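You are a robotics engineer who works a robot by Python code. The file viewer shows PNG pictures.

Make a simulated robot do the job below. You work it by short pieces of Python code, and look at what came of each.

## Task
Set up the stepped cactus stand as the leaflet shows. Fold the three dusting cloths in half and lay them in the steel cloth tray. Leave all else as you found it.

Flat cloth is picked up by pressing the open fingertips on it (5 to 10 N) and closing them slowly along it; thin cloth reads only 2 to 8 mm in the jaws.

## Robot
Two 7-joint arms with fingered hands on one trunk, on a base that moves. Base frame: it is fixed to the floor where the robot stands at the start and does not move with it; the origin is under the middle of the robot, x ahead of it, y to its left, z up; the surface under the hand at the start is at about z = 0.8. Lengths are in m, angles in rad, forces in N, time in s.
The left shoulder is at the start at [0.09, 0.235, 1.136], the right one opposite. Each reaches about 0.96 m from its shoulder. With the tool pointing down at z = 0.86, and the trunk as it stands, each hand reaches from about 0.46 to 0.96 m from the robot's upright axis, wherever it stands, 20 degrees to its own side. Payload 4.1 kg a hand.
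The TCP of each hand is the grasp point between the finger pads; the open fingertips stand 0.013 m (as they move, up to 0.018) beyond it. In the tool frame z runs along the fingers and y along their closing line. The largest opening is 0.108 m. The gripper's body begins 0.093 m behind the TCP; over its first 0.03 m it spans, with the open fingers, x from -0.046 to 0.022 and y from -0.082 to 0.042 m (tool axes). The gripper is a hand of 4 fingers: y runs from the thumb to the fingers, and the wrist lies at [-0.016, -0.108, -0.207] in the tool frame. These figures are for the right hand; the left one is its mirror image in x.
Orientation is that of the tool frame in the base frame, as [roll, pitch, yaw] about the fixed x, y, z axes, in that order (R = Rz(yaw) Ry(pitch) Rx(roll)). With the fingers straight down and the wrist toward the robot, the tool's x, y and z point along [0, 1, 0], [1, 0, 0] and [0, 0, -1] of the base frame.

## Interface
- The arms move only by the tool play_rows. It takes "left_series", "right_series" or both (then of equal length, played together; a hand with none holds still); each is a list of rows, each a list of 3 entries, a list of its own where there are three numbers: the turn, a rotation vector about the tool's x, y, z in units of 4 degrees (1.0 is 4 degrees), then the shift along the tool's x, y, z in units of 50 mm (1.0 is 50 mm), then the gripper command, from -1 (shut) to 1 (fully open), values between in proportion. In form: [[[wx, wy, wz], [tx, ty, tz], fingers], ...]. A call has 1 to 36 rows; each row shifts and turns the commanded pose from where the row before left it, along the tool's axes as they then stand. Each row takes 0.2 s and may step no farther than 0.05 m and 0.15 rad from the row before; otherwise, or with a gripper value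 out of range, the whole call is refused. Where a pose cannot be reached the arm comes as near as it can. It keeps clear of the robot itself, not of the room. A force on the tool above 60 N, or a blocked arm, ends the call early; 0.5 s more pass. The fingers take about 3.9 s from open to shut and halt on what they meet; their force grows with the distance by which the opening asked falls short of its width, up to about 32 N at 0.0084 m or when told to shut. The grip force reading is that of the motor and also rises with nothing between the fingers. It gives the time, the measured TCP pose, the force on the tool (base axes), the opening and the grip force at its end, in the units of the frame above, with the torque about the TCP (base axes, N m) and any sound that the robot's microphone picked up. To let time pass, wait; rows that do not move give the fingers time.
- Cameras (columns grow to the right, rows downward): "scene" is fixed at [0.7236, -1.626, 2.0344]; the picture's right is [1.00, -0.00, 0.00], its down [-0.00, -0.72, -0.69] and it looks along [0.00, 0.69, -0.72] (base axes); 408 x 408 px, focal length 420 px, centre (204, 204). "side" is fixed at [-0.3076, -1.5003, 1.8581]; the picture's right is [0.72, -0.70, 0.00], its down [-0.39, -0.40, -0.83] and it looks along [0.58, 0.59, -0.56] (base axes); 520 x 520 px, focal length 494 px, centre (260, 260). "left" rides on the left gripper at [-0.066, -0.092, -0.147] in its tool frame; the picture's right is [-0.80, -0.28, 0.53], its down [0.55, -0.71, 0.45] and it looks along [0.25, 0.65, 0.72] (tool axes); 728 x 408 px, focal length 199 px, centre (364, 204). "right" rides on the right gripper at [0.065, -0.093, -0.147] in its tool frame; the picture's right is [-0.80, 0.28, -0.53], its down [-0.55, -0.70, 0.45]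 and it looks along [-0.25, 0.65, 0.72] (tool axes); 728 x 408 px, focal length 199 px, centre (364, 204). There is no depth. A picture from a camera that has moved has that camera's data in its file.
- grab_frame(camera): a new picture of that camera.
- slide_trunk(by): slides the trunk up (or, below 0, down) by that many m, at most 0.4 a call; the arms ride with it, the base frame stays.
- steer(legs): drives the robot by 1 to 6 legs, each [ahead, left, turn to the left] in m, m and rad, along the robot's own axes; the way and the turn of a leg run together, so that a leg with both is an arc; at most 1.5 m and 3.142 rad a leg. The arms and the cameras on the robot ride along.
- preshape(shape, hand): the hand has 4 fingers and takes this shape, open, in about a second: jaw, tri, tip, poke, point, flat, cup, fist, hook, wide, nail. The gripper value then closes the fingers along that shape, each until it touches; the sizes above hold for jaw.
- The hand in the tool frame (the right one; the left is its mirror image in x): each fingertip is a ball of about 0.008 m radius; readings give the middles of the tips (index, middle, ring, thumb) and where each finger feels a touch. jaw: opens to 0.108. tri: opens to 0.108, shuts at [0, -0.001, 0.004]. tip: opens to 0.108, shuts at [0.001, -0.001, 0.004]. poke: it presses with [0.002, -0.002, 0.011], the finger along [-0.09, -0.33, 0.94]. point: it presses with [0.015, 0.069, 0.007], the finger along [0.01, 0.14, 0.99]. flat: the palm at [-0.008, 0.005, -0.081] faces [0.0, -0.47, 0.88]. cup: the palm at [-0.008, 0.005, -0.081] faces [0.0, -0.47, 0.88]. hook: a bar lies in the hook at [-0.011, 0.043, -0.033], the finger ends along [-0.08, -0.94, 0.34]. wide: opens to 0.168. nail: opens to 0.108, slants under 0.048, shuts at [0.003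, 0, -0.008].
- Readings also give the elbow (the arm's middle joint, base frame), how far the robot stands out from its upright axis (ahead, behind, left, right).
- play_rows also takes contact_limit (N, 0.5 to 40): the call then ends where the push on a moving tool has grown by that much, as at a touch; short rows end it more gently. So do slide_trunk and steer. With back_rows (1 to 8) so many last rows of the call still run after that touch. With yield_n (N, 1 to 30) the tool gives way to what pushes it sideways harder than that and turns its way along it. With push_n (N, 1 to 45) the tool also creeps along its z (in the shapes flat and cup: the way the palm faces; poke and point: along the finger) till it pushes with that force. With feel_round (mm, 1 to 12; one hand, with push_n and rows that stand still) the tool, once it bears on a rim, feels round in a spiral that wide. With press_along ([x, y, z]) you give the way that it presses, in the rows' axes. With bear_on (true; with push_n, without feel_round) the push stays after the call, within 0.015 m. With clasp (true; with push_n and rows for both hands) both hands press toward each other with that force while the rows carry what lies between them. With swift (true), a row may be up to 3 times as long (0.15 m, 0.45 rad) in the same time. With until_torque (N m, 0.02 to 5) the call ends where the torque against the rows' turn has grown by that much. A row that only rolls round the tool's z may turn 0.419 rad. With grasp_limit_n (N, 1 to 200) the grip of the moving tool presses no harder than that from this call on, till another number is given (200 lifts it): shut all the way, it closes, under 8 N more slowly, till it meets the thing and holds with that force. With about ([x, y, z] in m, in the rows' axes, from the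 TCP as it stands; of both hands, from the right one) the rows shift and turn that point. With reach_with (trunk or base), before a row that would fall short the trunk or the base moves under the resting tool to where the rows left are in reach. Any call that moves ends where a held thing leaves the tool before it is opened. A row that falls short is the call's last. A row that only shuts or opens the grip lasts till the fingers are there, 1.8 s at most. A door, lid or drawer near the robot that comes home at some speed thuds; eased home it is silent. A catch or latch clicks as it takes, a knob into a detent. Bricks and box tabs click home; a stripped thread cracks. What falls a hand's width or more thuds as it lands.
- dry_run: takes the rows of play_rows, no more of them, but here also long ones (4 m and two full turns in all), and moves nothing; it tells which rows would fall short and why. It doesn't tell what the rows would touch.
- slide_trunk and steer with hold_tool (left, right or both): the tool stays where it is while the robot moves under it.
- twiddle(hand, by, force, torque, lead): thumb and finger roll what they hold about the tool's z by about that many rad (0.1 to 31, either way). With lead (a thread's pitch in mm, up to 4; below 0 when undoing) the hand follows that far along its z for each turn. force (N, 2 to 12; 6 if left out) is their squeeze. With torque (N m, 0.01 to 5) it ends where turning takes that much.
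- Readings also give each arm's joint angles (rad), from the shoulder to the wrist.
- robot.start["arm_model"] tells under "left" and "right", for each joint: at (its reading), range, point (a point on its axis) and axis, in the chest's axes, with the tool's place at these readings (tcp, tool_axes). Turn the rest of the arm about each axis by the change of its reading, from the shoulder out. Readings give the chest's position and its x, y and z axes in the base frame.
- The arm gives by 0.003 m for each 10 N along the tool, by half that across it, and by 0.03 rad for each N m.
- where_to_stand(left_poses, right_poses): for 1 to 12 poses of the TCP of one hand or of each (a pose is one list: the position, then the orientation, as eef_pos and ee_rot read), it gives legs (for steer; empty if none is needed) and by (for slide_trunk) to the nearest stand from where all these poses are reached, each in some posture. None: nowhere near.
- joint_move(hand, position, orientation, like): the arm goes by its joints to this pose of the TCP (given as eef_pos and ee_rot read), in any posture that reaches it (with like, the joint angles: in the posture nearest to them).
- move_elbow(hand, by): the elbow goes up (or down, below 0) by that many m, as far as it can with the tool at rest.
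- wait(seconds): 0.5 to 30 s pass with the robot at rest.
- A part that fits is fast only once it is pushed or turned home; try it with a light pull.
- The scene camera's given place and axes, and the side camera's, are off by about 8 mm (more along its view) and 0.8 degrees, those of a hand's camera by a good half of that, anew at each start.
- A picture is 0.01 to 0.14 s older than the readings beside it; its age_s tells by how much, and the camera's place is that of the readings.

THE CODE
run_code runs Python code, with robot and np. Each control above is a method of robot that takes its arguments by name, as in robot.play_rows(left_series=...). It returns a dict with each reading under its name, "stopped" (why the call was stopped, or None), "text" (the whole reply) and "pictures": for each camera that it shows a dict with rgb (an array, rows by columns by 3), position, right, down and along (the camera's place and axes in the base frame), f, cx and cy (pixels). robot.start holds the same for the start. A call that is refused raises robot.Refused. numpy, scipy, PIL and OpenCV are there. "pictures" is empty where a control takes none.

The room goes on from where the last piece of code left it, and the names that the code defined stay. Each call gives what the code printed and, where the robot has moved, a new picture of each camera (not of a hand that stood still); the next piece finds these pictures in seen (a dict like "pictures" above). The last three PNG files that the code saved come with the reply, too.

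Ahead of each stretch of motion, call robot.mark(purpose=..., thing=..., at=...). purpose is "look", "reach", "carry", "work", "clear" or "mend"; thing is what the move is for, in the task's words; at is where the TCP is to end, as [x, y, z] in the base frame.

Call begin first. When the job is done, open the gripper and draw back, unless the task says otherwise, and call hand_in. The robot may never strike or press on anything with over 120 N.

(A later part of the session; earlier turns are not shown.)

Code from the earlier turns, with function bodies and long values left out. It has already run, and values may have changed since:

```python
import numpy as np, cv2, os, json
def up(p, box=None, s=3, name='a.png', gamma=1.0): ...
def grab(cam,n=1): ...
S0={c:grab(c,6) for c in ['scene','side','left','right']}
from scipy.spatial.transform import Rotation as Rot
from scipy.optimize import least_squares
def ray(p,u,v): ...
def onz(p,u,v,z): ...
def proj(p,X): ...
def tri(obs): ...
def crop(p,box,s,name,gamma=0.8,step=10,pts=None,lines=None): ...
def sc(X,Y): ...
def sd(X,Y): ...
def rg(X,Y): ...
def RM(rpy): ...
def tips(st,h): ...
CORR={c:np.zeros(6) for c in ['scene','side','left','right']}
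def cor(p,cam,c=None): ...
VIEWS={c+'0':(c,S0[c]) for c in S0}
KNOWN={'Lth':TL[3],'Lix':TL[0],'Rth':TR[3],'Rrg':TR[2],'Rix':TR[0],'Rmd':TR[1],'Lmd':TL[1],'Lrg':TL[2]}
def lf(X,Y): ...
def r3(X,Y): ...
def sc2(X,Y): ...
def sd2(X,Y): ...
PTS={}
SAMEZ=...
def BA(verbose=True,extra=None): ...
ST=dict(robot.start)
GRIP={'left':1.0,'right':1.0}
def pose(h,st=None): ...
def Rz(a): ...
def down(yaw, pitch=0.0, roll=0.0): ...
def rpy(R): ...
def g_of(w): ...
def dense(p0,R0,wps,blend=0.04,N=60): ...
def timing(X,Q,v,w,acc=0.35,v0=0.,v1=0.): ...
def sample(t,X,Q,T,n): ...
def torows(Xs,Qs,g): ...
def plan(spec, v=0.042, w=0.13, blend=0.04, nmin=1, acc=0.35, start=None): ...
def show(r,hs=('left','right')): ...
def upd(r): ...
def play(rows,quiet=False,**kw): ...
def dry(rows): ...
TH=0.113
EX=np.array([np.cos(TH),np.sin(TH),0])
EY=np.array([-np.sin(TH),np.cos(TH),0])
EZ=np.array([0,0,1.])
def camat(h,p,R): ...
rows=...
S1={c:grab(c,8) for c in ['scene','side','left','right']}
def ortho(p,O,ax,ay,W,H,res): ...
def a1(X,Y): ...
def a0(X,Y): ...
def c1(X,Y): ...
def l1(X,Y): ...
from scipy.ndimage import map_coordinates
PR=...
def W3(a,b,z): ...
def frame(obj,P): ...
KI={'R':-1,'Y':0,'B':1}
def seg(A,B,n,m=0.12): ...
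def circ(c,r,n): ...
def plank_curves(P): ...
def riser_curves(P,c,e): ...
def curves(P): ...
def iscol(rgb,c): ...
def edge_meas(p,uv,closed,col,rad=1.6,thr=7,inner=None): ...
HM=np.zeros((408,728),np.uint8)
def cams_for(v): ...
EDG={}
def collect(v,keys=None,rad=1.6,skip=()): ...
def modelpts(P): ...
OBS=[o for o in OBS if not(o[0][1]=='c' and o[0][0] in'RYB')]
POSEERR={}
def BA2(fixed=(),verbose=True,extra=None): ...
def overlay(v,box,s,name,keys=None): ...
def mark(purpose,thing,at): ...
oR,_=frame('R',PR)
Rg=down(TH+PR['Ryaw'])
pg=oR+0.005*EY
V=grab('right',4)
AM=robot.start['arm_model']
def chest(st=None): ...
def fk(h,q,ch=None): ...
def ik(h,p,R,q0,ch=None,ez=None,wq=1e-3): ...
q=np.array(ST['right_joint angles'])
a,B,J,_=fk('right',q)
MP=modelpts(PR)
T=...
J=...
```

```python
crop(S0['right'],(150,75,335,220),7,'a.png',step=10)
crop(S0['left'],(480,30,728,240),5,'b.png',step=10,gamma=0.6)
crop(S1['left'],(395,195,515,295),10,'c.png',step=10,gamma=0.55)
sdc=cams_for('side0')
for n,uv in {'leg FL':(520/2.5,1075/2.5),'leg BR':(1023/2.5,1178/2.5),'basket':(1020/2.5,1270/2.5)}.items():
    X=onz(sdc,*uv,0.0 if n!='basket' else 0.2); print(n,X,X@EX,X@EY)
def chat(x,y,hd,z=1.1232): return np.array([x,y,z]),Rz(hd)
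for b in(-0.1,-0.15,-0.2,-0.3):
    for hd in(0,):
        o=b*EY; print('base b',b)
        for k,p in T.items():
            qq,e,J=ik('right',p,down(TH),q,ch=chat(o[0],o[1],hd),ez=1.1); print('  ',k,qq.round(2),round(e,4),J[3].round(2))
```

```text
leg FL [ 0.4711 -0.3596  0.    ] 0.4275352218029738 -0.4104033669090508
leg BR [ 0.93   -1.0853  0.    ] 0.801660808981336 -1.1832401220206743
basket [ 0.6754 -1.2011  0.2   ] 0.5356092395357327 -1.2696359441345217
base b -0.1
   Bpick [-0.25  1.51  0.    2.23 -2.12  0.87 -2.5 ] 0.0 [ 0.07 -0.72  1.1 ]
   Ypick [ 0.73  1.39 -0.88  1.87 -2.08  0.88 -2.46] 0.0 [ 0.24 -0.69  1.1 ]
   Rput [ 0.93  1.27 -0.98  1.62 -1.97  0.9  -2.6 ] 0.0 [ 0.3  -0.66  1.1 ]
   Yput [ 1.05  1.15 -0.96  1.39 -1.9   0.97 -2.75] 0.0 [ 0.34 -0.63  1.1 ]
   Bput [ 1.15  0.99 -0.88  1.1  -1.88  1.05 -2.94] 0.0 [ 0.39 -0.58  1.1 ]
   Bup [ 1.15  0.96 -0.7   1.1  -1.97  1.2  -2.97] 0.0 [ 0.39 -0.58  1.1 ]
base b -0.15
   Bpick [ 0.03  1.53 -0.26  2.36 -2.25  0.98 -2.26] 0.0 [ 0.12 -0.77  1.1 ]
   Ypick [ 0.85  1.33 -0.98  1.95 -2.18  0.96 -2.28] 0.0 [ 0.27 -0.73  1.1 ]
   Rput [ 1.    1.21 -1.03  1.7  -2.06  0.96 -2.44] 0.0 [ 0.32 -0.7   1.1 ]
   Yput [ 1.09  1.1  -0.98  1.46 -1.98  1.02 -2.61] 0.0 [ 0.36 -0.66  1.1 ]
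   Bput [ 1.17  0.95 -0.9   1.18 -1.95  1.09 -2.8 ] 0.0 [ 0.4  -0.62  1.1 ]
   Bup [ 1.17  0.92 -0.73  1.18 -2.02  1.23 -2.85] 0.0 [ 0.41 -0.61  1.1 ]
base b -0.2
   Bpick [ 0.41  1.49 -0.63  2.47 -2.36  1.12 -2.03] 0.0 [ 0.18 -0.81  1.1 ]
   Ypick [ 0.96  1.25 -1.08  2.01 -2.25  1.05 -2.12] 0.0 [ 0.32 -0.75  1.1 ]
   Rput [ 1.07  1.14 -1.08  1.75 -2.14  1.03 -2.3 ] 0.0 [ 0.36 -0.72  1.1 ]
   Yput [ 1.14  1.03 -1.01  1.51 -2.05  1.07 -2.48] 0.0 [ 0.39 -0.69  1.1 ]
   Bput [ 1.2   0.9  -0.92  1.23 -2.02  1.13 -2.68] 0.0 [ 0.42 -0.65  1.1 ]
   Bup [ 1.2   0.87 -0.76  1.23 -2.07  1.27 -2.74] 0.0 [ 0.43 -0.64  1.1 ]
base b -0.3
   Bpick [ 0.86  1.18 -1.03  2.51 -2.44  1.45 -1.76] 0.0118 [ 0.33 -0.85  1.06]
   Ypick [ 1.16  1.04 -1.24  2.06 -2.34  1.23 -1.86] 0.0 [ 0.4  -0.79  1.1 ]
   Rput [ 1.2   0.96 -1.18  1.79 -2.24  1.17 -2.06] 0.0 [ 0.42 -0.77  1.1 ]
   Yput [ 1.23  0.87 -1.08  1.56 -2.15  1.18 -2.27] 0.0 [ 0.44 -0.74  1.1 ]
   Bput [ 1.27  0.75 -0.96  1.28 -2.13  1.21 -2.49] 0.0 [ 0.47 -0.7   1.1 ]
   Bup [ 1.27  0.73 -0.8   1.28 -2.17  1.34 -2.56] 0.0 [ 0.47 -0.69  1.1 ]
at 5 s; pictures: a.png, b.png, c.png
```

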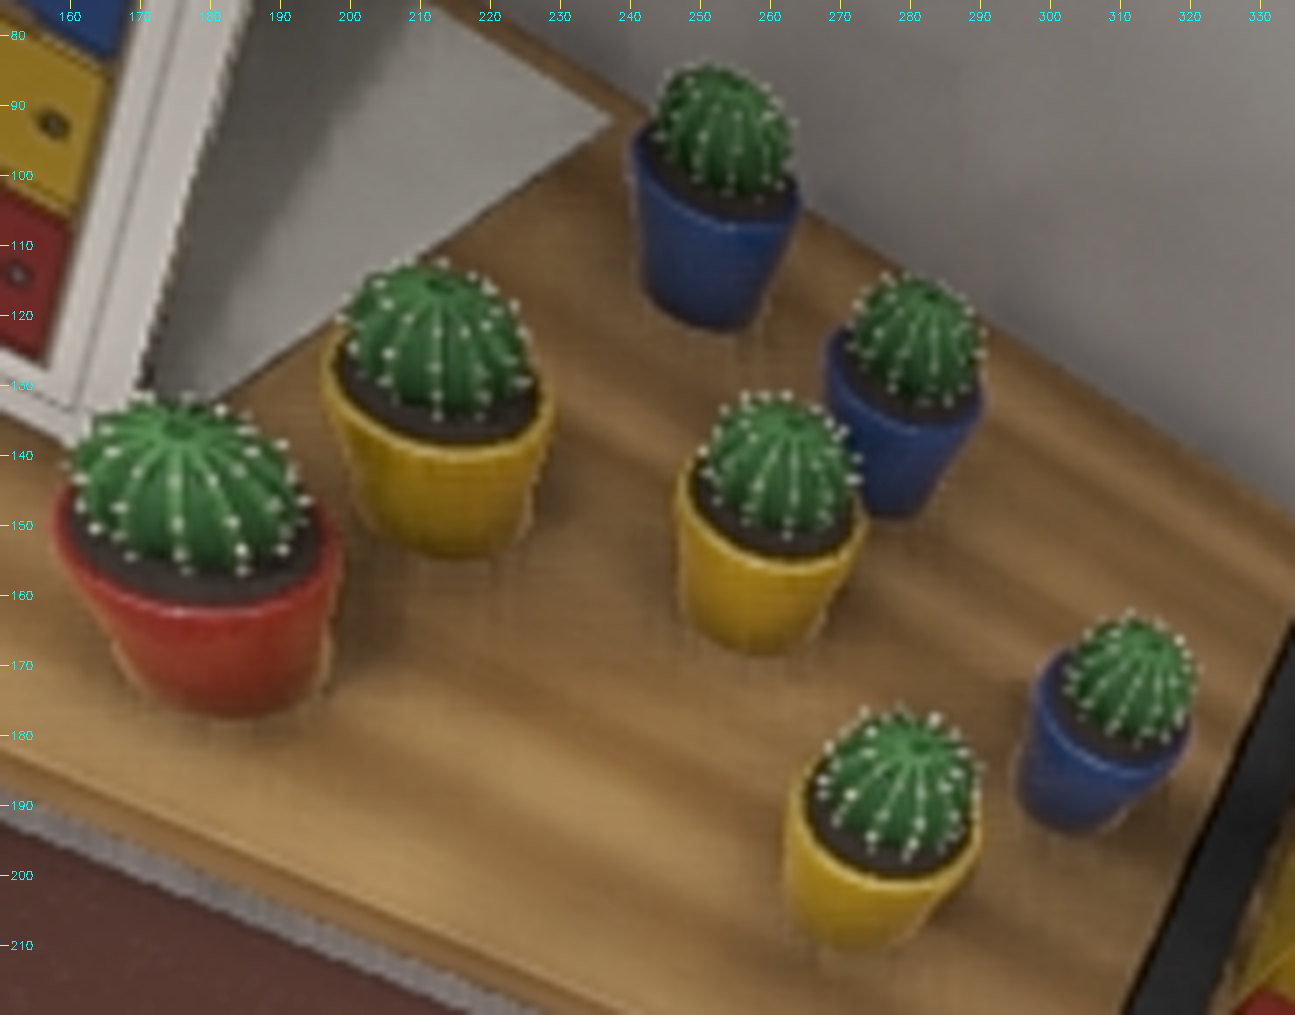

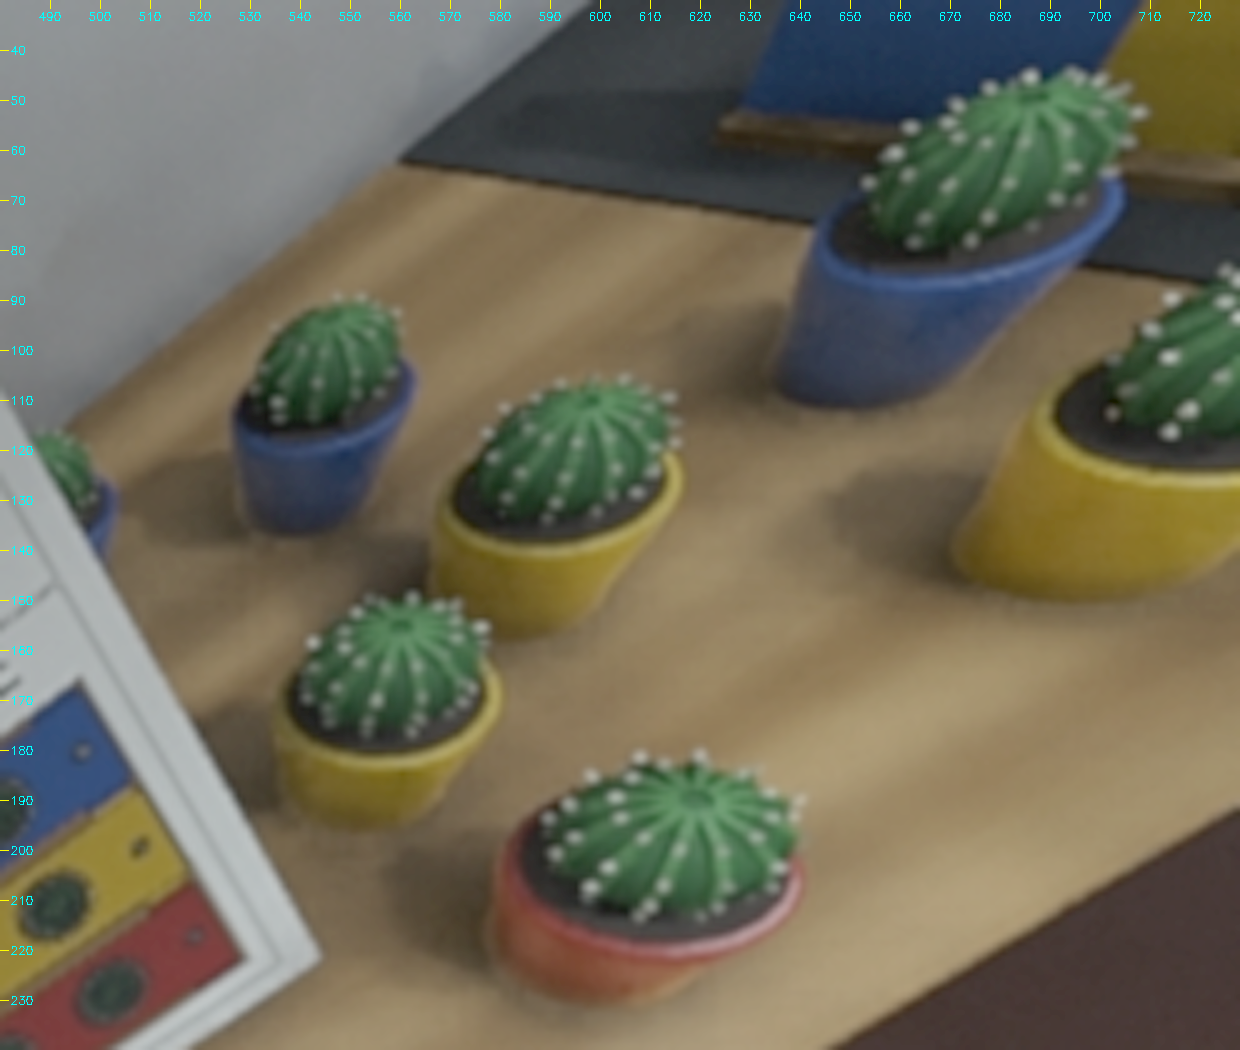

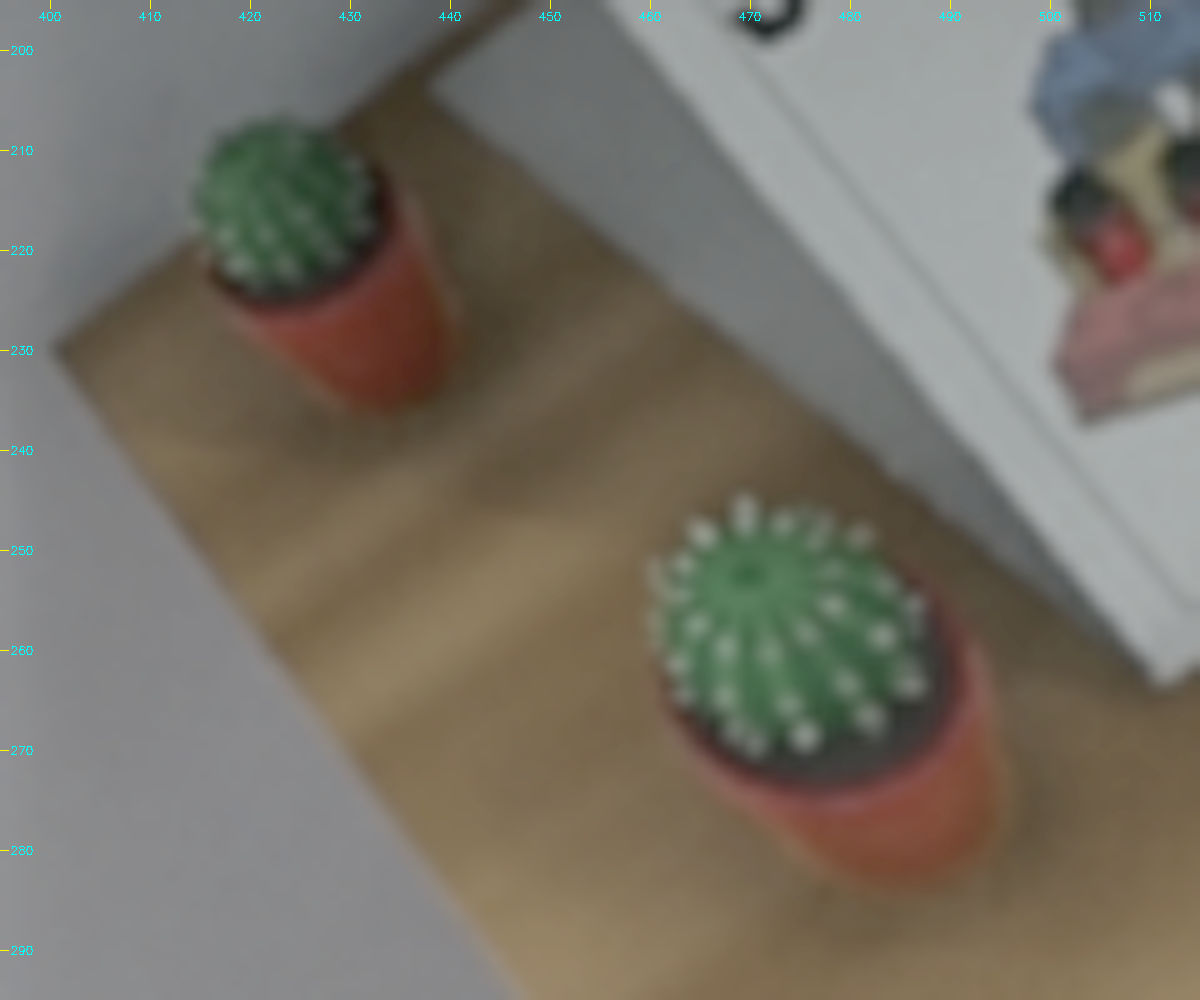

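```python
def q7(X,Y): return (150+X/7,75+Y/7)
def q5(X,Y): return (480+X/5,30+Y/5)
def q10(X,Y): return (395+X/10,195+Y/10)
new=[('cR1','right0',q7(181,428)),('cR1','left0',q5(696,798)),
('cY1','right0',q7(438,286)),('cY1','left0',q5(403,625)),
('cY2','right0',q7(786,421)),('cY2','left0',q5(593,399)),
('cY3','right0',q7(916,747)),('cY3','right1',c1(436,133)),
('cB1','right0',q7(733,76)),('cB1','scene0',sc2(916,970)),('cB1','left0',q5(52,436)),
('cB2','right0',q7(930,292)),('cB2','left0',q5(342,308)),
('cB3','right0',q7(1147,640)),('cB3','left0',q5(1030,94)),('cB3','right1',a1(252,152)),
('cR2','left1',q10(748,573)),('cR2','side0',sd2(264,527)),('cR2','scene0',sc2(541,413)),('cR2','left0',lf(42,1140))]
OBS+=[(n,v,*uv,0.6 if v[0] in'lr' else 1.0) for n,v,uv in new]
BA2()
for n in sorted(PTS):
    if n[0]=='c': print(n,PTS[n],round(PTS[n]@EX,4),round(PTS[n]@EY,4))
ZC=np.mean([PTS[n][2] for n in ['cR1','cY1','cY2','cB2','cB3']])
PTS['cR3']=onz(cams_for('left1'),*q10(250,152),ZC); print(PTS['cR3'],PTS['cR3']@EX,PTS['cR3']@EY)
for n,uv in {'shBL':q10(55,348),'leafbase':q10(425,90)}.items():
    X=onz(cams_for('left1'),*uv,0.802); print(n,X,X@EX,X@EY)
POT=dict(z0=0.802,h=0.044,rt=0.0215,rb=0.0165)
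def potlines(q,c,z0=None):
    z0=POT['z0'] if z0 is None else z0
    return [proj(q,np.vstack([x,x[:1]])) for x in(circ((c[0],c[1],z0),POT['rb'],32),circ((c[0],c[1],z0+POT['h']),POT['rt'],32))]
CN=['cR1','cY1','cY2','cY3','cB1','cB2','cB3']
q_=cams_for('right0'); crop(q_,(150,75,335,220),7,'a.png',lines=sum([potlines(q_,PTS[n]) for n in CN],[]))
q_=cams_for('left0'); crop(q_,(480,30,728,240),5,'b.png',lines=sum([potlines(q_,PTS[n]) for n in CN],[]),gamma=.6)
q_=cams_for('left1'); crop(q_,(395,195,515,295),10,'c.png',lines=sum([potlines(q_,PTS[n]) for n in ['cR2','cR3']],[]),gamma=.6)
```

```text
cost 133.29000593175584 1474
scene [-1.   6.2 -2.3] [ 0.03 -1.29 -0.89] sd [5.7 5.3 5.9] [0.17 0.2  0.2 ]
side [5.2 3.4 3. ] [-0.51 -0.19  0.38] sd [6.  5.3 5.9] [0.17 0.18 0.18]
left [ 0.9 -1.9 -1. ] [ 0.44 -0.16  0.35] sd [2.9 2.9 3. ] [0.31 0.33 0.19]
right [-4.3 -0.2  0. ] [ 0.14 -0.06  0.49] sd [3.4 2.  2.2] [0.1  0.1  0.13]
{'sa': '0.6792±0.0019', 'sb': '-0.5140±0.0027', 'syaw': '-0.0027±0.0032', 'z0': '0.8276±0.0027', 'dz': '0.0398±0.0002', 'pitch': '0.0663±0.0003', 'hs': '0.1180±0.0003', 'rw': '0.0239±0.0001', 'Ra': '0.4501±0.0020', 'Rb': '-0.5259±0.0029', 'Ryaw': '0.0002±0.0030', 'Ya': '0.5329±0.0020', 'Yb': '-0.5129±0.0028', 'Yyaw': '-0.0008±0.0032', 'Ba': '0.3678±0.0021', 'Bb': '-0.5332±0.0030', 'Byaw': '0.0107±0.0031', 'L': '0.2642±0.0008', 'W': '0.0559±0.0002', 'zt': '0.8160±0.0027', 'rs': '0.0680±0.0002', 'rr': '0.0195±0.0001', 'hr': '0.0051±0.0000'}
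{'right0': (318, 0.19), 'right1': (419, 0.19), 'right2': (361, 0.19)}
  res tbFR scene0 [-1.5 -0.1]
left0 [-0.2 -0.1 -0.1  0.1 -0.1  0.1]
right0 [-0.1 -0.2  0.1  0.   0.3 -0.3]
left1 [ 0.2  0.1  0.1 -0.   0.1  0. ]
right1 [ 0.1  0.1 -0.   0.1 -0.   0.3]
right2 [-0.   0.1 -0.  -0.1 -0.3  0.1]
cB1 [ 0.8019 -0.0669  0.8808] 0.7892 -0.1569
cB2 [ 0.7817 -0.1367  0.8778] 0.7613 -0.2239
cB3 [ 0.725  -0.2349  0.8738] 0.6939 -0.3151
cR1 [ 0.6309 -0.0741  0.8745] 0.6185 -0.1448
cR2 [0.6168 0.4299 0.8733] 0.6613 0.3576
cY1 [ 0.693  -0.0741  0.8752] 0.6802 -0.1517
cY2 [ 0.7171 -0.1388  0.8757] 0.6969 -0.2188
cY3 [ 0.6584 -0.208   0.8736] 0.6307 -0.2809
[0.7421 0.4508 0.8754] 0.7882451885118165 0.3642191153123231
shBL [0.8012 0.5164 0.802 ] 0.8542942696836606 0.42272841320104615
leafbase [0.8031 0.4103 0.802 ] 0.8442343192181871 0.3171685183728794
at 5 s; pictures: a.png, b.png, c.png
```

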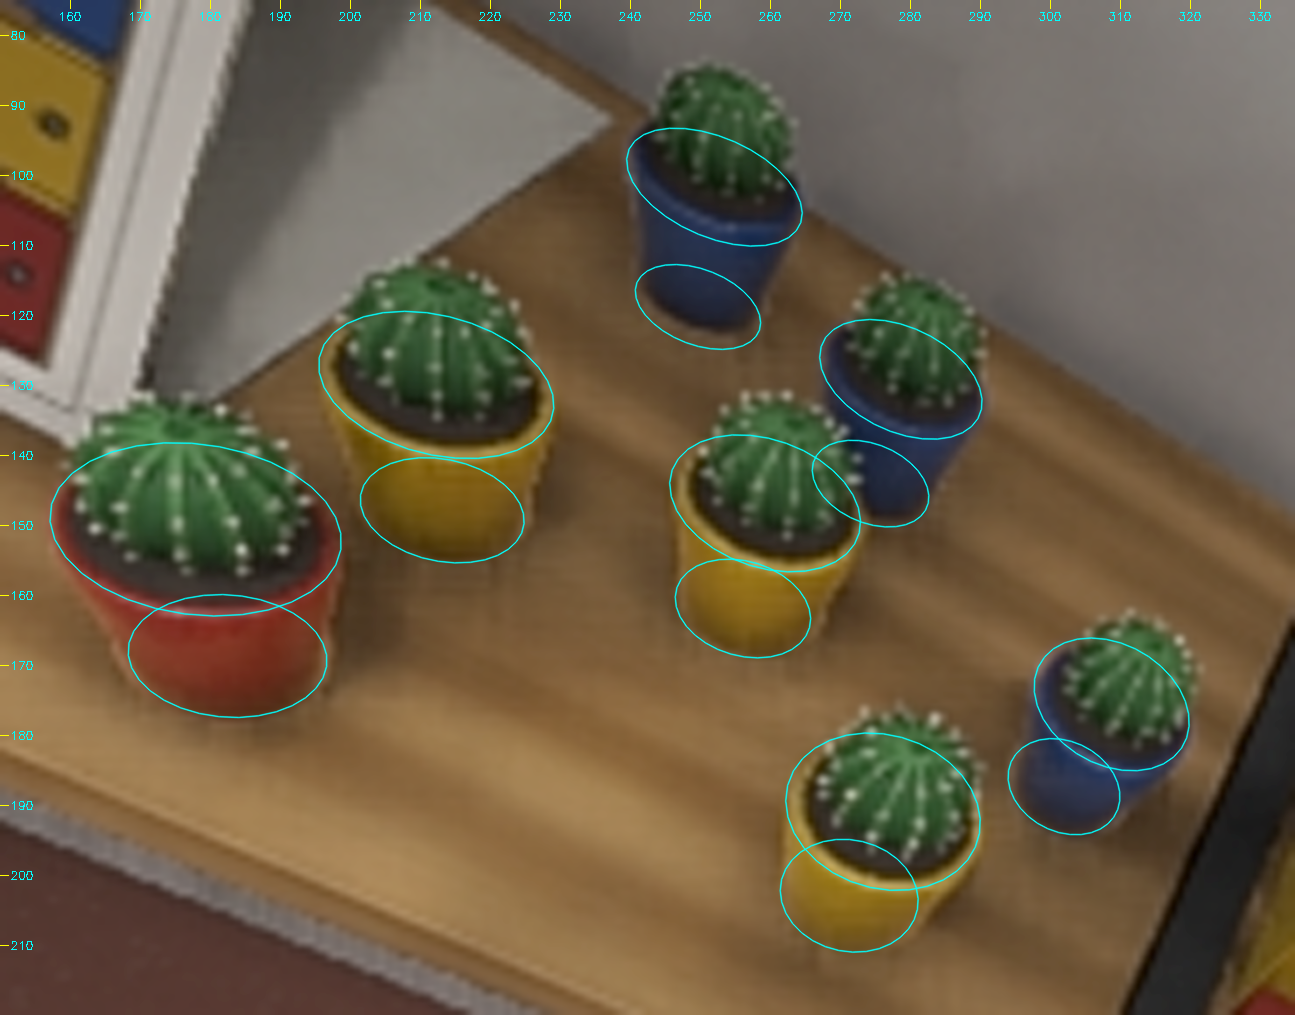

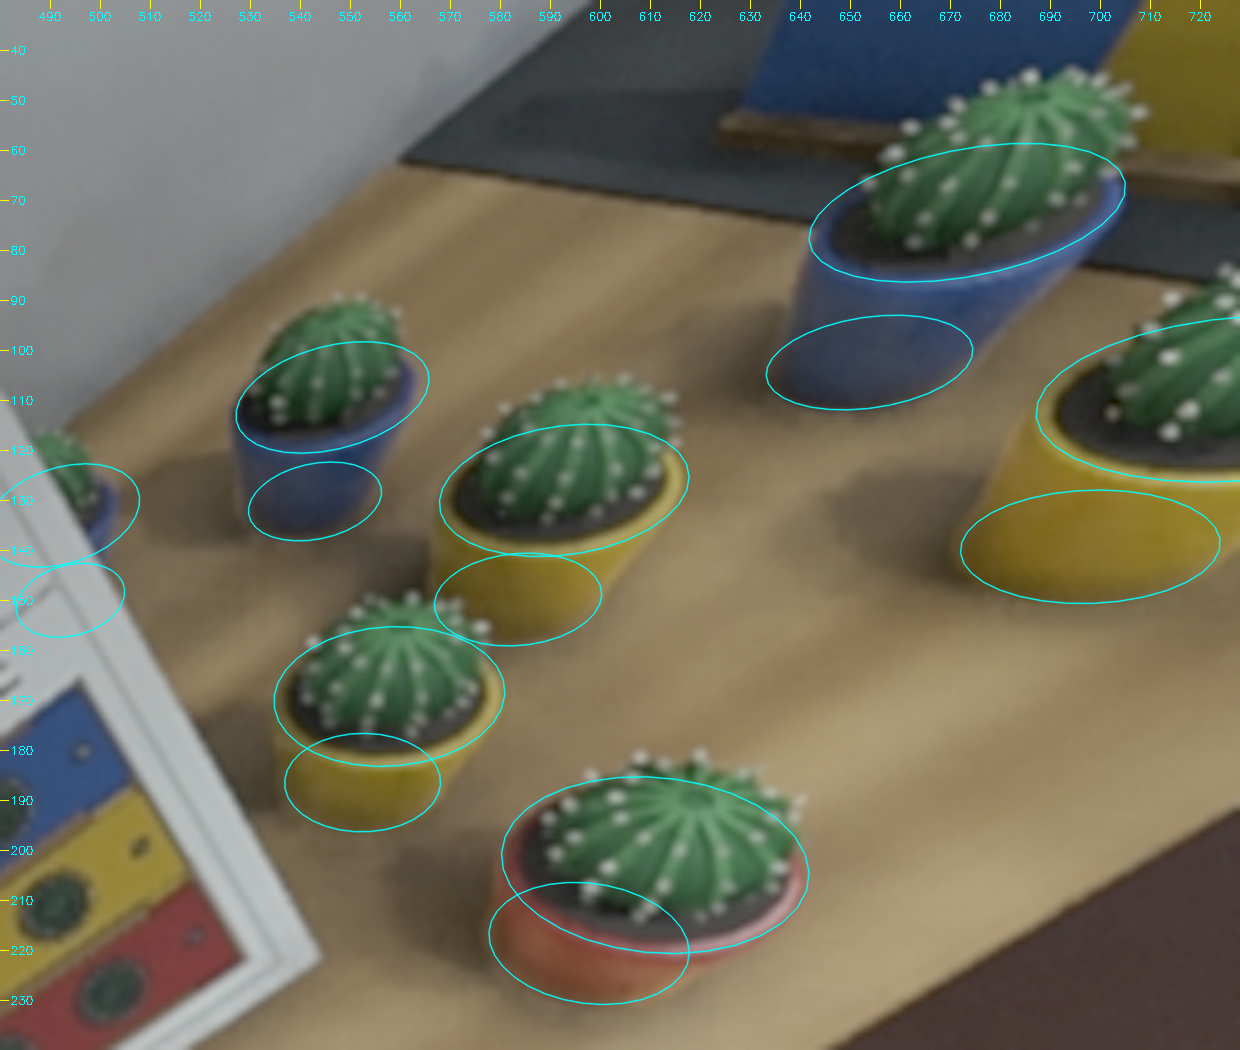

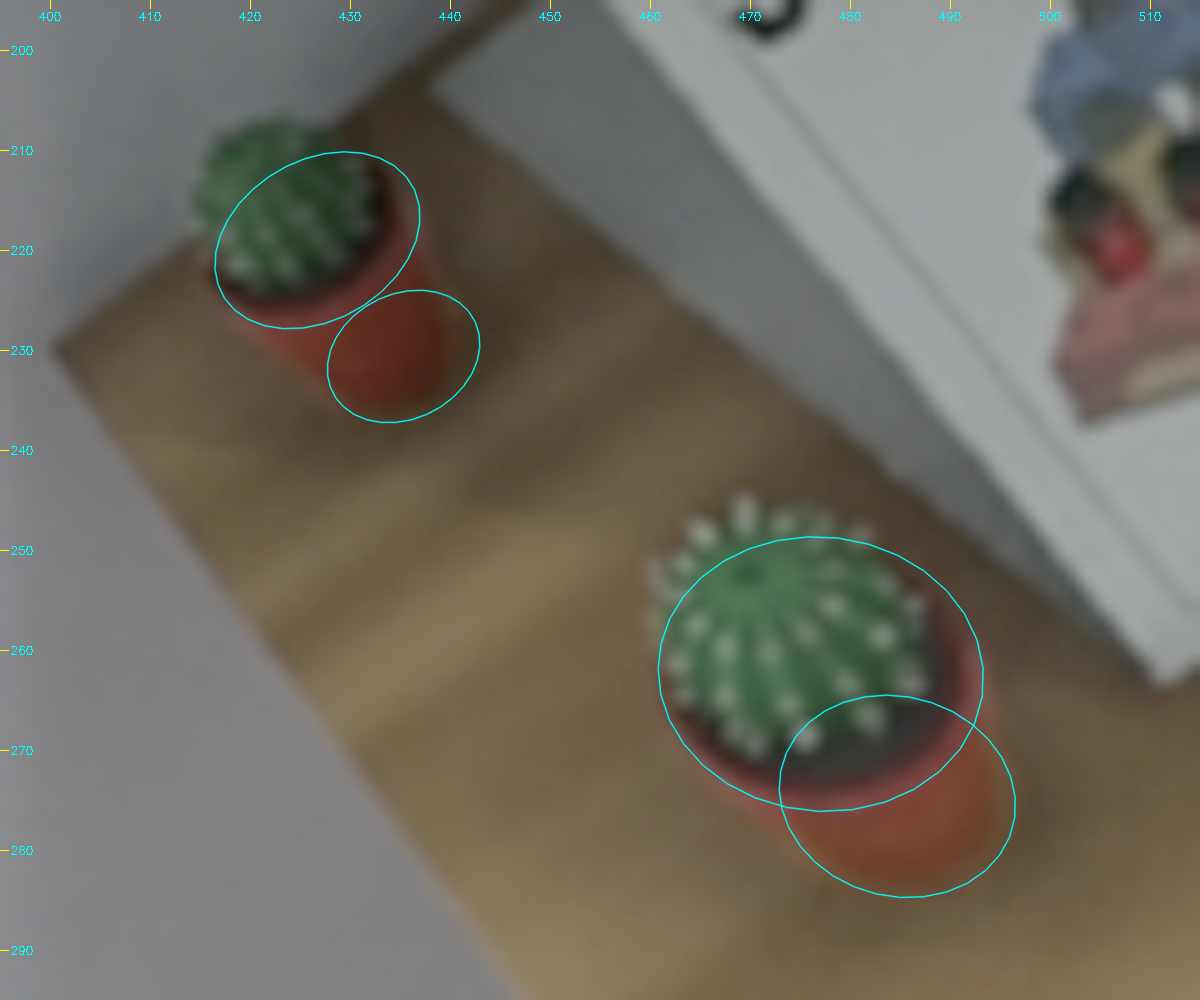

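```python
oR,_=frame('R',PR); pg=oR+0.005*EY; pg[2]=0.811
print(pg)
r=play(plan({'right':[(pg,Rg,g_of(0.069))]},v=0.005,acc=2),contact_limit=5)
print(r['text'])
```

```text
[ 0.506  -0.4668  0.811 ]
t 7.0 stopped: stopped in row 6 (right hand): the force on the tool changed by as much as was asked; the commanded pose now lies on the row's line, as far along as the tool got
  right [ 0.5066 -0.4663  0.8152] [3.133 0.007 1.677] F [0.3, 0.4, 1.0] T [-0.02, 0.11, -0.03] w 0.0719 gf 0.1
   > right_touch: [-, [-0.01, 0.0563, -0.0001], -, -]
   > right joints allow a turn about the tool's z of: [5.934, 0.0]
   > stopped in row 6 (right hand): the force on the tool changed by as much as was asked; the commanded pose now lies on the row's line, as far along as the tool got
time_s: 7.0
left_eef_pos: [0.5835, 0.5107, 1.0304]
left_ee_rot: [2.894, 0.0, 1.52]
left_ft_force: [-1.1, 0.5, -1.6]
left_ft_torque: [-0.11, -0.28, -0.01]
left_gripper_width: 0.1076
left_grasp_force: 0.0
left_shape: jaw
left_fingertips: [[-0.0096, 0.0613, 0.0039], [0.0107, 0.0625, 0.0038], [0.0276, 0.0628, -0.0003], [0.0073, -0.0602, 0.0014]]
left_joint angles: [0.33, 1.983, -0.517, 2.112, 1.164, -0.457, 0.867]
left_elbow: [0.094, 0.594, 1.27]
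right_eef_pos: [0.5066, -0.4663, 0.8152]
right_ee_rot: [3.133, 0.007, 1.677]
right_ft_force: [0.3, 0.4, 1.0]
right_ft_torque: [-0.02, 0.11, -0.03]
right_gripper_width: 0.0719
right_grasp_force: 0.1
right_shape: jaw
right_fingertips: [[0.0084, 0.0422, 0.005], [-0.01, 0.0427, 0.0045], [-0.0266, 0.043, -0.0006], [-0.0048, -0.0428, 0.0034]]
right_touch: [-, [-0.01, 0.0563, -0.0001], -, -]
right_joint angles: [-0.033, 1.473, -0.134, 1.866, -1.887, 0.803, -2.871]
right_elbow: [0.096, -0.62, 1.081]
right joints allow a turn about the tool's z of: [5.934, 0.0]
trunk travel left (down, up): [-0.63, 0.31]
robot x, y, heading: [0.002, -0.0009, -0.0]
stands out: [0.66, 0.29, 0.67, 0.69]
chest position: [0.0024, 0.0, 1.1231]
chest axes: [[1.0, 0.0001, -0.0021], [-0.0001, 1.0, 0.0], [0.0021, 0.0, 1.0]]
stopped in row 6 (right hand): the force on the tool changed by as much as was asked; the commanded pose now lies on the row's line, as far along as the tool got
at 7 s; pictures: scene, right, side
```

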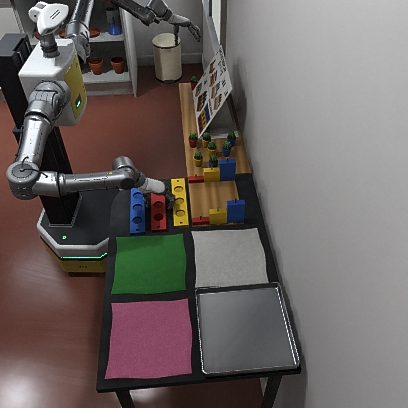

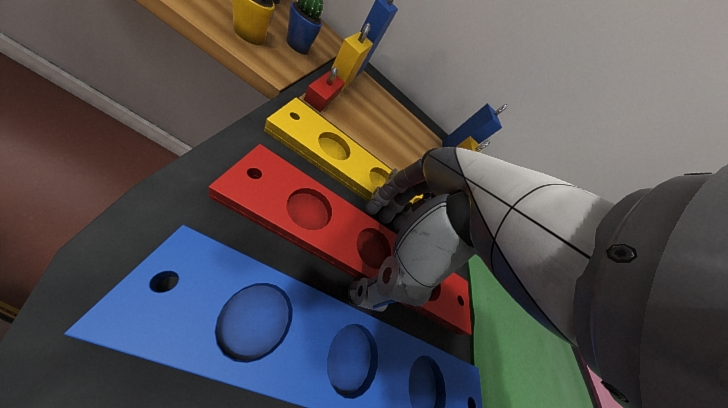

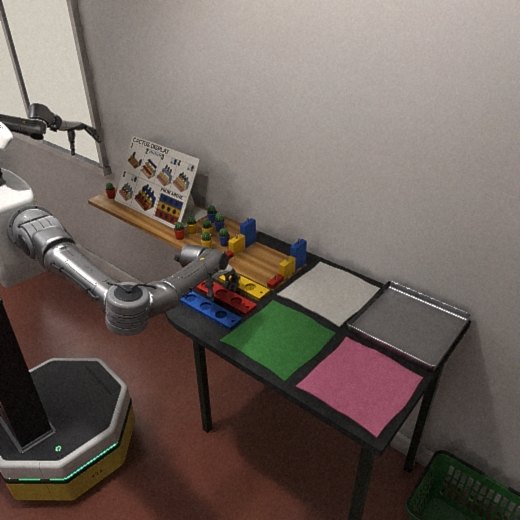

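```python
import re
def Z(g,n=1): return [[[0.,0.,0.],[0.,0.,0.],float(g)] for i in range(n)]
print(robot.dry_run(right_series=Z(GRIP['right']))['text']); print(tips(ST,'right'))
print(robot.dry_run(right_series=[[[0,0,0],[0,0,-20],0]])['text'])
print(robot.dry_run(right_series=[[[0,0,0],[0,20,0],0]]).keys())
mark('reach','red plank',pose('right')[0])
r=play({'right_series':Z(-1,1)},grasp_limit_n=25)
print(ST['right_fingertips'])
```

```text
every row is in reach
right fingertips at the last pose, as now bent (base frame): [[0.548, -0.453, 0.81], [0.55, -0.472, 0.81], [0.552, -0.489, 0.815], [0.464, -0.476, 0.811]]
[[ 0.5477 -0.4535  0.8105]
 [ 0.5502 -0.4717  0.8111]
 [ 0.5522 -0.4882  0.8164]
 [ 0.4646 -0.4756  0.8115]]
right hand would fall short: row 1 (row 1: joint 7 at its end (1 is at the shoulder); short by 0.531 m and 0.017 rad; the last pose is in reach with the trunk moved by 0.3 m; with reach_with the robot looks for a place from which the rows are in reach)
right fingertips at the last pose, as now bent (base frame): [[0.544, -0.448, 1.81], [0.546, -0.467, 1.81], [0.548, -0.484, 1.815], [0.46, -0.471, 1.811]]
dict_keys(['stopped', 'text', 'right hand would fall short', 'right fingertips at the last pose, as now bent (base frame)', 'pictures'])
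t 8.9 stopped: None
  right [ 0.5063 -0.4664  0.8147] [3.136 0.007 1.677] F [0.8, 0.5, -0.3] T [-0.04, 0.15, -0.04] w 0.0455 gf 25.2
   > right_touch: [[0.0086, 0.0262, 0.0036], [-0.0101, 0.0259, 0.0046], [-0.0278, 0.0262, -0.0001], [-0.0032, -0.0299, 0.0038]]
   > right joints allow a turn about the tool's z of: [5.934, 0.0]
[[0.0088, 0.03, 0.004], [-0.0092, 0.0312, 0.0038], [-0.0281, 0.0317, 0.0004], [-0.0032, -0.0348, 0.0032]]
at 9 s; pictures: scene, right, side
```

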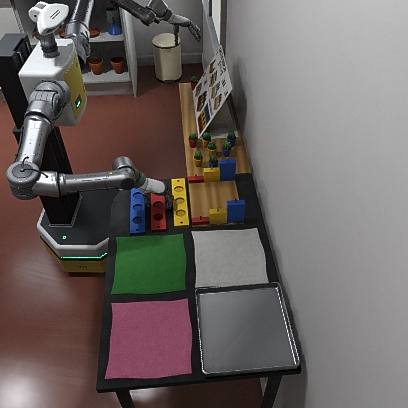

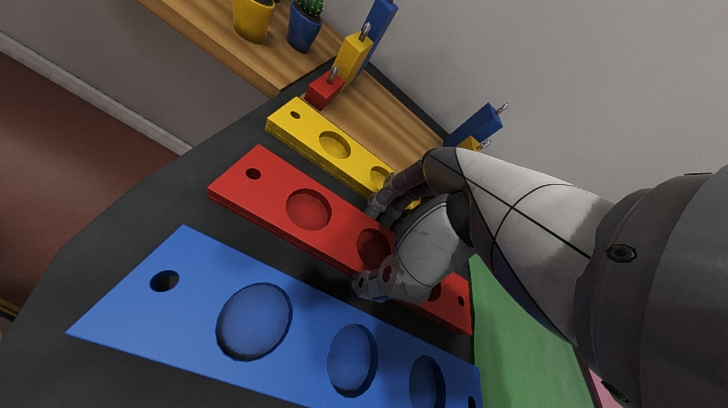

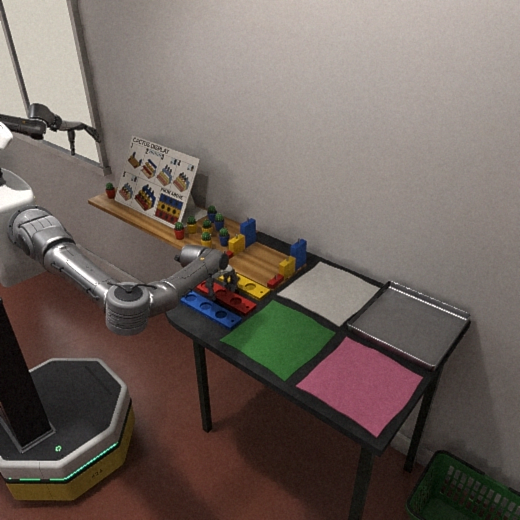

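```python
def cmd(h):
    key=h+' fingertips at the last pose, as now bent (base frame)'
    D=[]
    for ax in range(3):
        two=[]
        for s in(1,-1):
            t=[0.,0.,0.]; t[ax]=s*(40+0.37*ax)
            two.append(np.mean(robot.dry_run(**{h+'_series':[[[0,0,0],t,GRIP[h]]]})[key],0))
        D.append(two)
    D=np.array(D); M=(D[:,0]-D[:,1]).T; U,_,Vt=np.linalg.svd(M); R=U@Vt
    p=D.reshape(-1,3).mean(0)-R@np.mean(ST[h+'_fingertips'],0)
    return p,R
import time
t0=time.time(); pc,Rc=cmd('right'); print(time.time()-t0,pc,rpy(Rc))
def planc(spec,**kw): return plan(spec,start={h:cmd(h) for h in spec},**kw)
V=grab('right',4); VIEWS['right3']=('right',V); ST3=dict(ST)
MP=modelpts(PR); tgt=(MP['Rp1']+MP['Rp2'])/2+0.005*EY
hov=tgt-0.015*EX+[0,0,0.047]; Rs_=down(TH+PR['syaw'])
rows=planc({'right':[(pc+[0,0,0.06],Rs_),(hov,Rs_)]},v=0.03,blend=0.035)
r=dry(rows)
if 'every row' in r['text']:
    mark('carry','red plank',hov)
    play(rows)
    r=upd(robot.steer(legs=[[0.018,-0.16,0]],hold_tool='right')); print(r['text'])
```

```text
Traceback (most recent call last):
  File "code19", line 15, in <module>
    t0=time.time(); pc,Rc=cmd('right'); print(time.time()-t0,pc,rpy(Rc))
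                          ~~~^^^^^^^^^
  File "code19", line 9, in cmd
    two.append(np.mean(robot.dry_run(**{h+'_series':[[[0,0,0],t,GRIP[h]]]})[key],0))
                       ~~~~~~~~~~~~~^^^^^^^^^^^^^^^^^^^^^^^^^^^^^^^^^^^^^^^
Refused: 40.0 is not a number from -30 to 30
at 9 s; pictures: none, as the robot has not moved
```

```python
def cmd(h):
    key=h+' fingertips at the last pose, as now bent (base frame)'
    D=[]
    for ax in range(3):
        two=[]
        for s in(1,-1):
            t=[0.,0.,0.]; t[ax]=s*(28+0.37*ax)
            two.append(np.mean(robot.dry_run(**{h+'_series':[[[0,0,0],t,GRIP[h]]]})[key],0))
        D.append(two)
    D=np.array(D); M=(D[:,0]-D[:,1]).T; U,_,Vt=np.linalg.svd(M); R=U@Vt
    p=D.reshape(-1,3).mean(0)-R@np.mean(ST[h+'_fingertips'],0)
    return p,R
import time
t0=time.time(); pc,Rc=cmd('right'); print(time.time()-t0,pc,rpy(Rc))
def planc(spec,**kw): return plan(spec,start={h:cmd(h) for h in spec},**kw)
V=grab('right',4); VIEWS['right3']=('right',V); ST3=dict(ST)
MP=modelpts(PR); tgt=(MP['Rp1']+MP['Rp2'])/2+0.005*EY
hov=tgt-0.015*EX+[0,0,0.047]; Rs_=down(TH+PR['syaw'])
rows=planc({'right':[(pc+[0,0,0.06],Rs_),(hov,Rs_)]},v=0.03,blend=0.035)
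r=dry(rows)
if 'every row' in r['text']:
    mark('carry','red plank',hov)
    play(rows)
    r=upd(robot.steer(legs=[[0.018,-0.16,0]],hold_tool='right')); print(r['text'])
```

```text
3.419396162033081 [ 0.5063 -0.4666  0.8148] [3.138  0.0057 1.6792]
9 rows: every row is in reach
right fingertips at the last pose, as now bent (base frame): [[0.68, -0.426, 0.87], [0.683, -0.444, 0.87], [0.686, -0.463, 0.874], [0.617, -0.445, 0.871]]
t 11.2 stopped: None
  right [ 0.6516 -0.4373  0.875 ] [-3.136 -0.003  1.677] F [1.1, -0.1, -0.2] T [-0.03, 0.27, 0.03] w 0.0451 gf 25.2
   > right_touch: [[0.0094, 0.0258, 0.0041], [-0.01, 0.0262, 0.004], [-0.0283, 0.0263, 0.0], [-0.0028, -0.0294, 0.0024]]
   > right joints allow a turn about the tool's z of: [6.109, 0.0]
time_s: 15.6
left_eef_pos: [0.6023, 0.3534, 1.0301]
left_ee_rot: [2.895, 0.002, 1.518]
left_ft_force: [-0.3, 0.0, -1.5]
left_ft_torque: [-0.06, -0.29, -0.03]
left_gripper_width: 0.1076
left_grasp_force: 0.0
left_shape: jaw
left_fingertips: [[-0.0096, 0.0613, 0.0039], [0.0107, 0.0625, 0.0038], [0.0276, 0.0628, -0.0003], [0.0073, -0.0602, 0.0014]]
left_joint angles: [0.33, 1.988, -0.52, 2.114, 1.161, -0.45, 0.873]
left_elbow: [0.112, 0.435, 1.273]
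right_eef_pos: [0.6515, -0.4357, 0.8744]
right_ee_rot: [-3.14, -0.002, 1.684]
right_ft_force: [0.8, 0.1, -0.7]
right_ft_torque: [0.11, 0.16, -0.11]
right_gripper_width: 0.0447
right_grasp_force: 24.9
right_shape: jaw
right_fingertips: [[0.0083, 0.0294, 0.005], [-0.0101, 0.0309, 0.0039], [-0.0283, 0.0309, 0.0005], [-0.0032, -0.0348, 0.0032]]
right_touch: [[0.0085, 0.0257, 0.0047], [-0.0096, 0.0262, 0.0034], [-0.0276, 0.0267, 0.0005], [-0.0033, -0.0304, 0.0035]]
right_joint angles: [0.728, 1.068, -0.499, 1.815, -2.178, 1.314, -2.566]
right_elbow: [0.313, -0.697, 1.018]
trunk travel left (down, up): [-0.63, 0.31]
robot x, y, heading: [0.0167, -0.1594, 0.004]
stands out: [0.7, 0.29, 0.67, 0.62]
chest position: [0.0219, -0.157, 1.1234]
chest axes: [[1.0, -0.0005, -0.0033], [0.0005, 1.0, -0.0006], [0.0033, 0.0006, 1.0]]
at 16 s; pictures: scene, right, left, side
```

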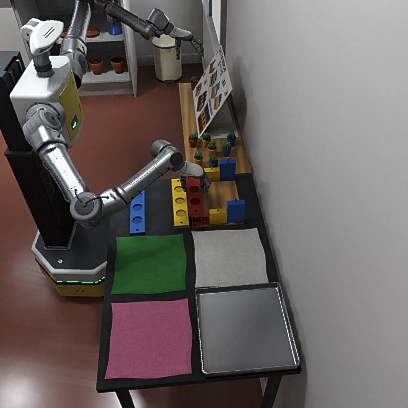

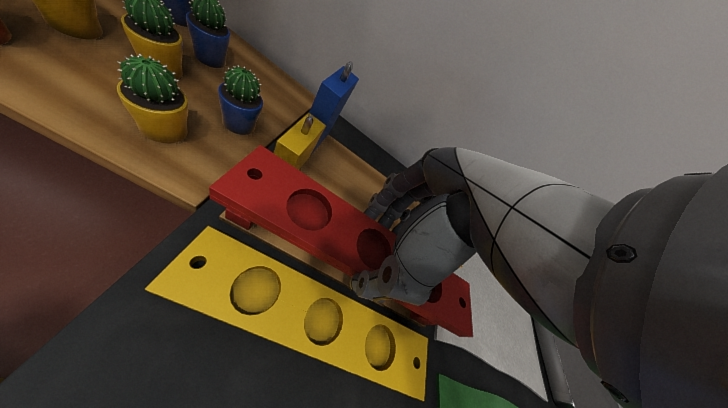

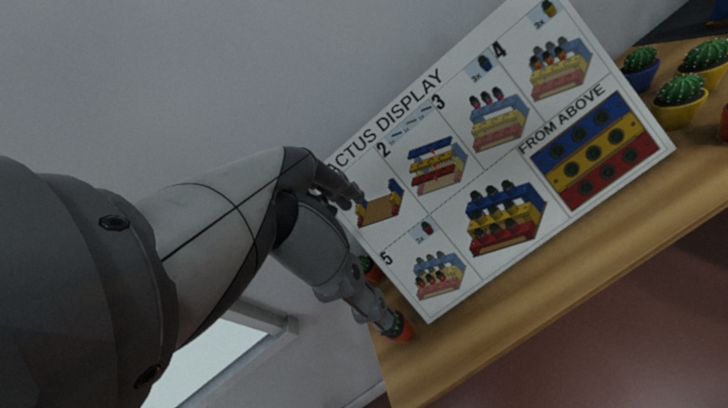

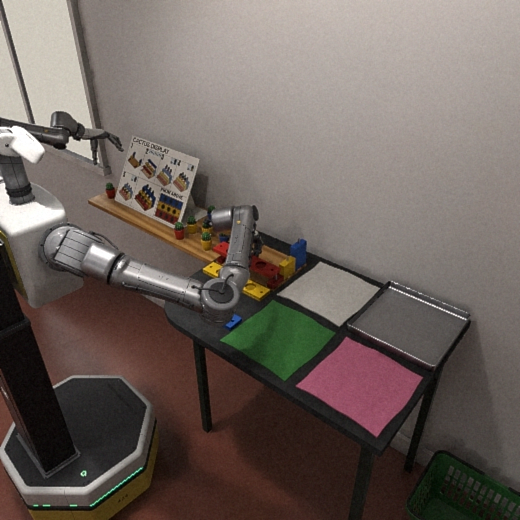

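```python
def fit_held(q,col,o,R,keys=('eF','eB','e1','e2','h1','h2','r1','r2','r3'),rads=(3,2,1.5),mask=True):
    pc_=plank_curves(PR)
    for rad in rads:
        L=[]
        for k in keys:
            X=o+pc_[k]@R.T
            for i,m,n,g in edge_meas(q,proj(q,X),k[0] in'hr',col,rad):
                if mask and HM[int(m[1]),int(m[0])] and k not in('h2','e2'): continue
                L.append((pc_[k][i],m,n))
        A=np.array([l[0] for l in L]);M=np.array([l[1] for l in L]);N=np.array([l[2] for l in L])
        f=lambda x:((proj(q,o+x[:3]+A@(Rot.from_rotvec(x[3:]).as_matrix()@R).T)-M)*N).sum(1)/0.3
        s=least_squares(f,np.zeros(6),loss='soft_l1',x_scale=0.01)
        o=o+s.x[:3]; R=Rot.from_rotvec(s.x[3:]).as_matrix()@R
    return o,R,len(L),float(np.sqrt((s.fun**2).mean())*0.3),M
def fit_cam(q,keys,skip=(),rads=(2.5,1.5),prior=(.002,.003),occl=None):
    C=curves(PR); x=np.zeros(6)
    for rad in rads:
        qq=cor(q,None,x); L=[]
        for k,X in C.items():
            if not k.startswith(keys) or (skip and k.startswith(skip)): continue
            if ((X-qq['position'])@qq['along']).min()<0.03: continue
            col=k[1] if k[0]=='S' else k[0]; closed=k[0]!='S' and k[1] in'hr'
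            for i,m,n,g in edge_meas(qq,proj(qq,X),closed,col,rad):
                if HM[int(m[1]),int(m[0])] or (occl is not None and occl[int(m[1]),int(m[0])]): continue
                L.append((X[i],m,n))
        A=np.array([l[0] for l in L]);M=np.array([l[1] for l in L]);N=np.array([l[2] for l in L])
        f=lambda x:np.r_[((proj(cor(q,None,x),A)-M)*N).sum(1)/0.3,x[:3]/prior[0],x[3:]/prior[1]]
        s=least_squares(f,x,loss='soft_l1',x_scale=0.01); x=s.x
    return cor(q,None,x),x,len(L),float(np.sqrt((s.fun[:-6]**2).mean())*0.3),M
def plank_mask(q,o,R,grow=3):
    L,W=PR['L']/2,PR['W']/2
    X=np.array([(sx*W,sy*L,z) for sx in(-1,1) for sy in(-1,1) for z in(0,-0.012)])@R.T+o
    m=np.zeros((408,728),np.uint8); cv2.fillConvexPoly(m,cv2.convexHull(proj(q,X).round().astype(np.int32)),1)
    return cv2.dilate(m,np.ones((2*grow+1,2*grow+1),np.uint8))
# at the grasp
q3=cams_for('right3'); p3,R3=pose('right',ST3)
o,R,n,e,M=fit_held(q3,'R',*frame('R',PR)); print('at grasp',o,rpy(R),n,e,'in tool',R3.T@(o-p3))
HELD=(R3.T@(o-p3),R3.T@R)
def look_held(col,keys,skip=(),name='a.png',box=(130,40,490,408)):
    global HELD
    V=grab('right',4); q=cor(V,'right'); p,Rt=pose('right')
    o,R=p+Rt@HELD[0],Rt@HELD[1]
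    o,R,n,e,M=fit_held(q,col,o,R); HELD=(Rt.T@(o-p),Rt.T@R)
    print('held',o,rpy(R),n,round(e,2),'in tool',HELD[0])
    qq,x,n2,e2,M2=fit_cam(q,keys,skip,occl=plank_mask(q,o,R)); print('cam fix',(x[:3]*1000).round(1),(x[3:]*1000).round(1),n2,round(e2,2))
    Rq=np.stack([q['right'],q['down'],q['along']],1); Rqq=np.stack([qq['right'],qq['down'],qq['along']],1); dR=Rqq@Rq.T
    o2=qq['position']+dR@(o-q['position']); R2=dR@R
    MP=modelpts(PR)
    for e_,s in((1,1),(2,-1)):
        for nm,(oo,RR) in(('arm',(o,R)),('seen',(o2,R2))):
            d=oo+RR@[0,s*PR['hs'],-0.012]-MP[col+'p%d'%e_]; print('  hole',e_,nm,'minus peg foot (a,b,z) mm',np.round([d@EX*1000,d@EY*1000,d[2]*1000],1))
    pcs=plank_curves(PR); C=curves(PR)
    crop(q,box,4,name,step=20,lines=[proj(q,o+v@R.T) for v in pcs.values()]+[proj(qq,X) for k,X in C.items() if k.startswith(keys)],pts=np.vstack([M,M2]))
    return V,(o,R),(o2,R2)
V4,arm,sn=look_held('R',('Y','SB1','SY1','SR1'))
```

```text
at grasp [ 0.5053 -0.4719  0.8162] [ 0.001  -0.0025  0.1161] 98 0.1441510076210993 in tool [-0.0054 -0.0015 -0.0014]
held [ 0.6507 -0.4415  0.8756] [-0.0022  0.011   0.1105] 95 0.18 in tool [-0.0057 -0.0015 -0.0012]
cam fix [ 0.4  3.  -2.2] [ 3.7 -2.   4.9] 107 0.54
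  hole 1 arm minus peg foot (a,b,z) mm [-16.3   1.7  35.7]
  hole 1 seen minus peg foot (a,b,z) mm [-19.2   1.1  36.7]
  hole 2 arm minus peg foot (a,b,z) mm [-16.3   1.7  36.2]
  hole 2 seen minus peg foot (a,b,z) mm [-19.4   1.1  35.9]
at 16 s; pictures: a.png
```

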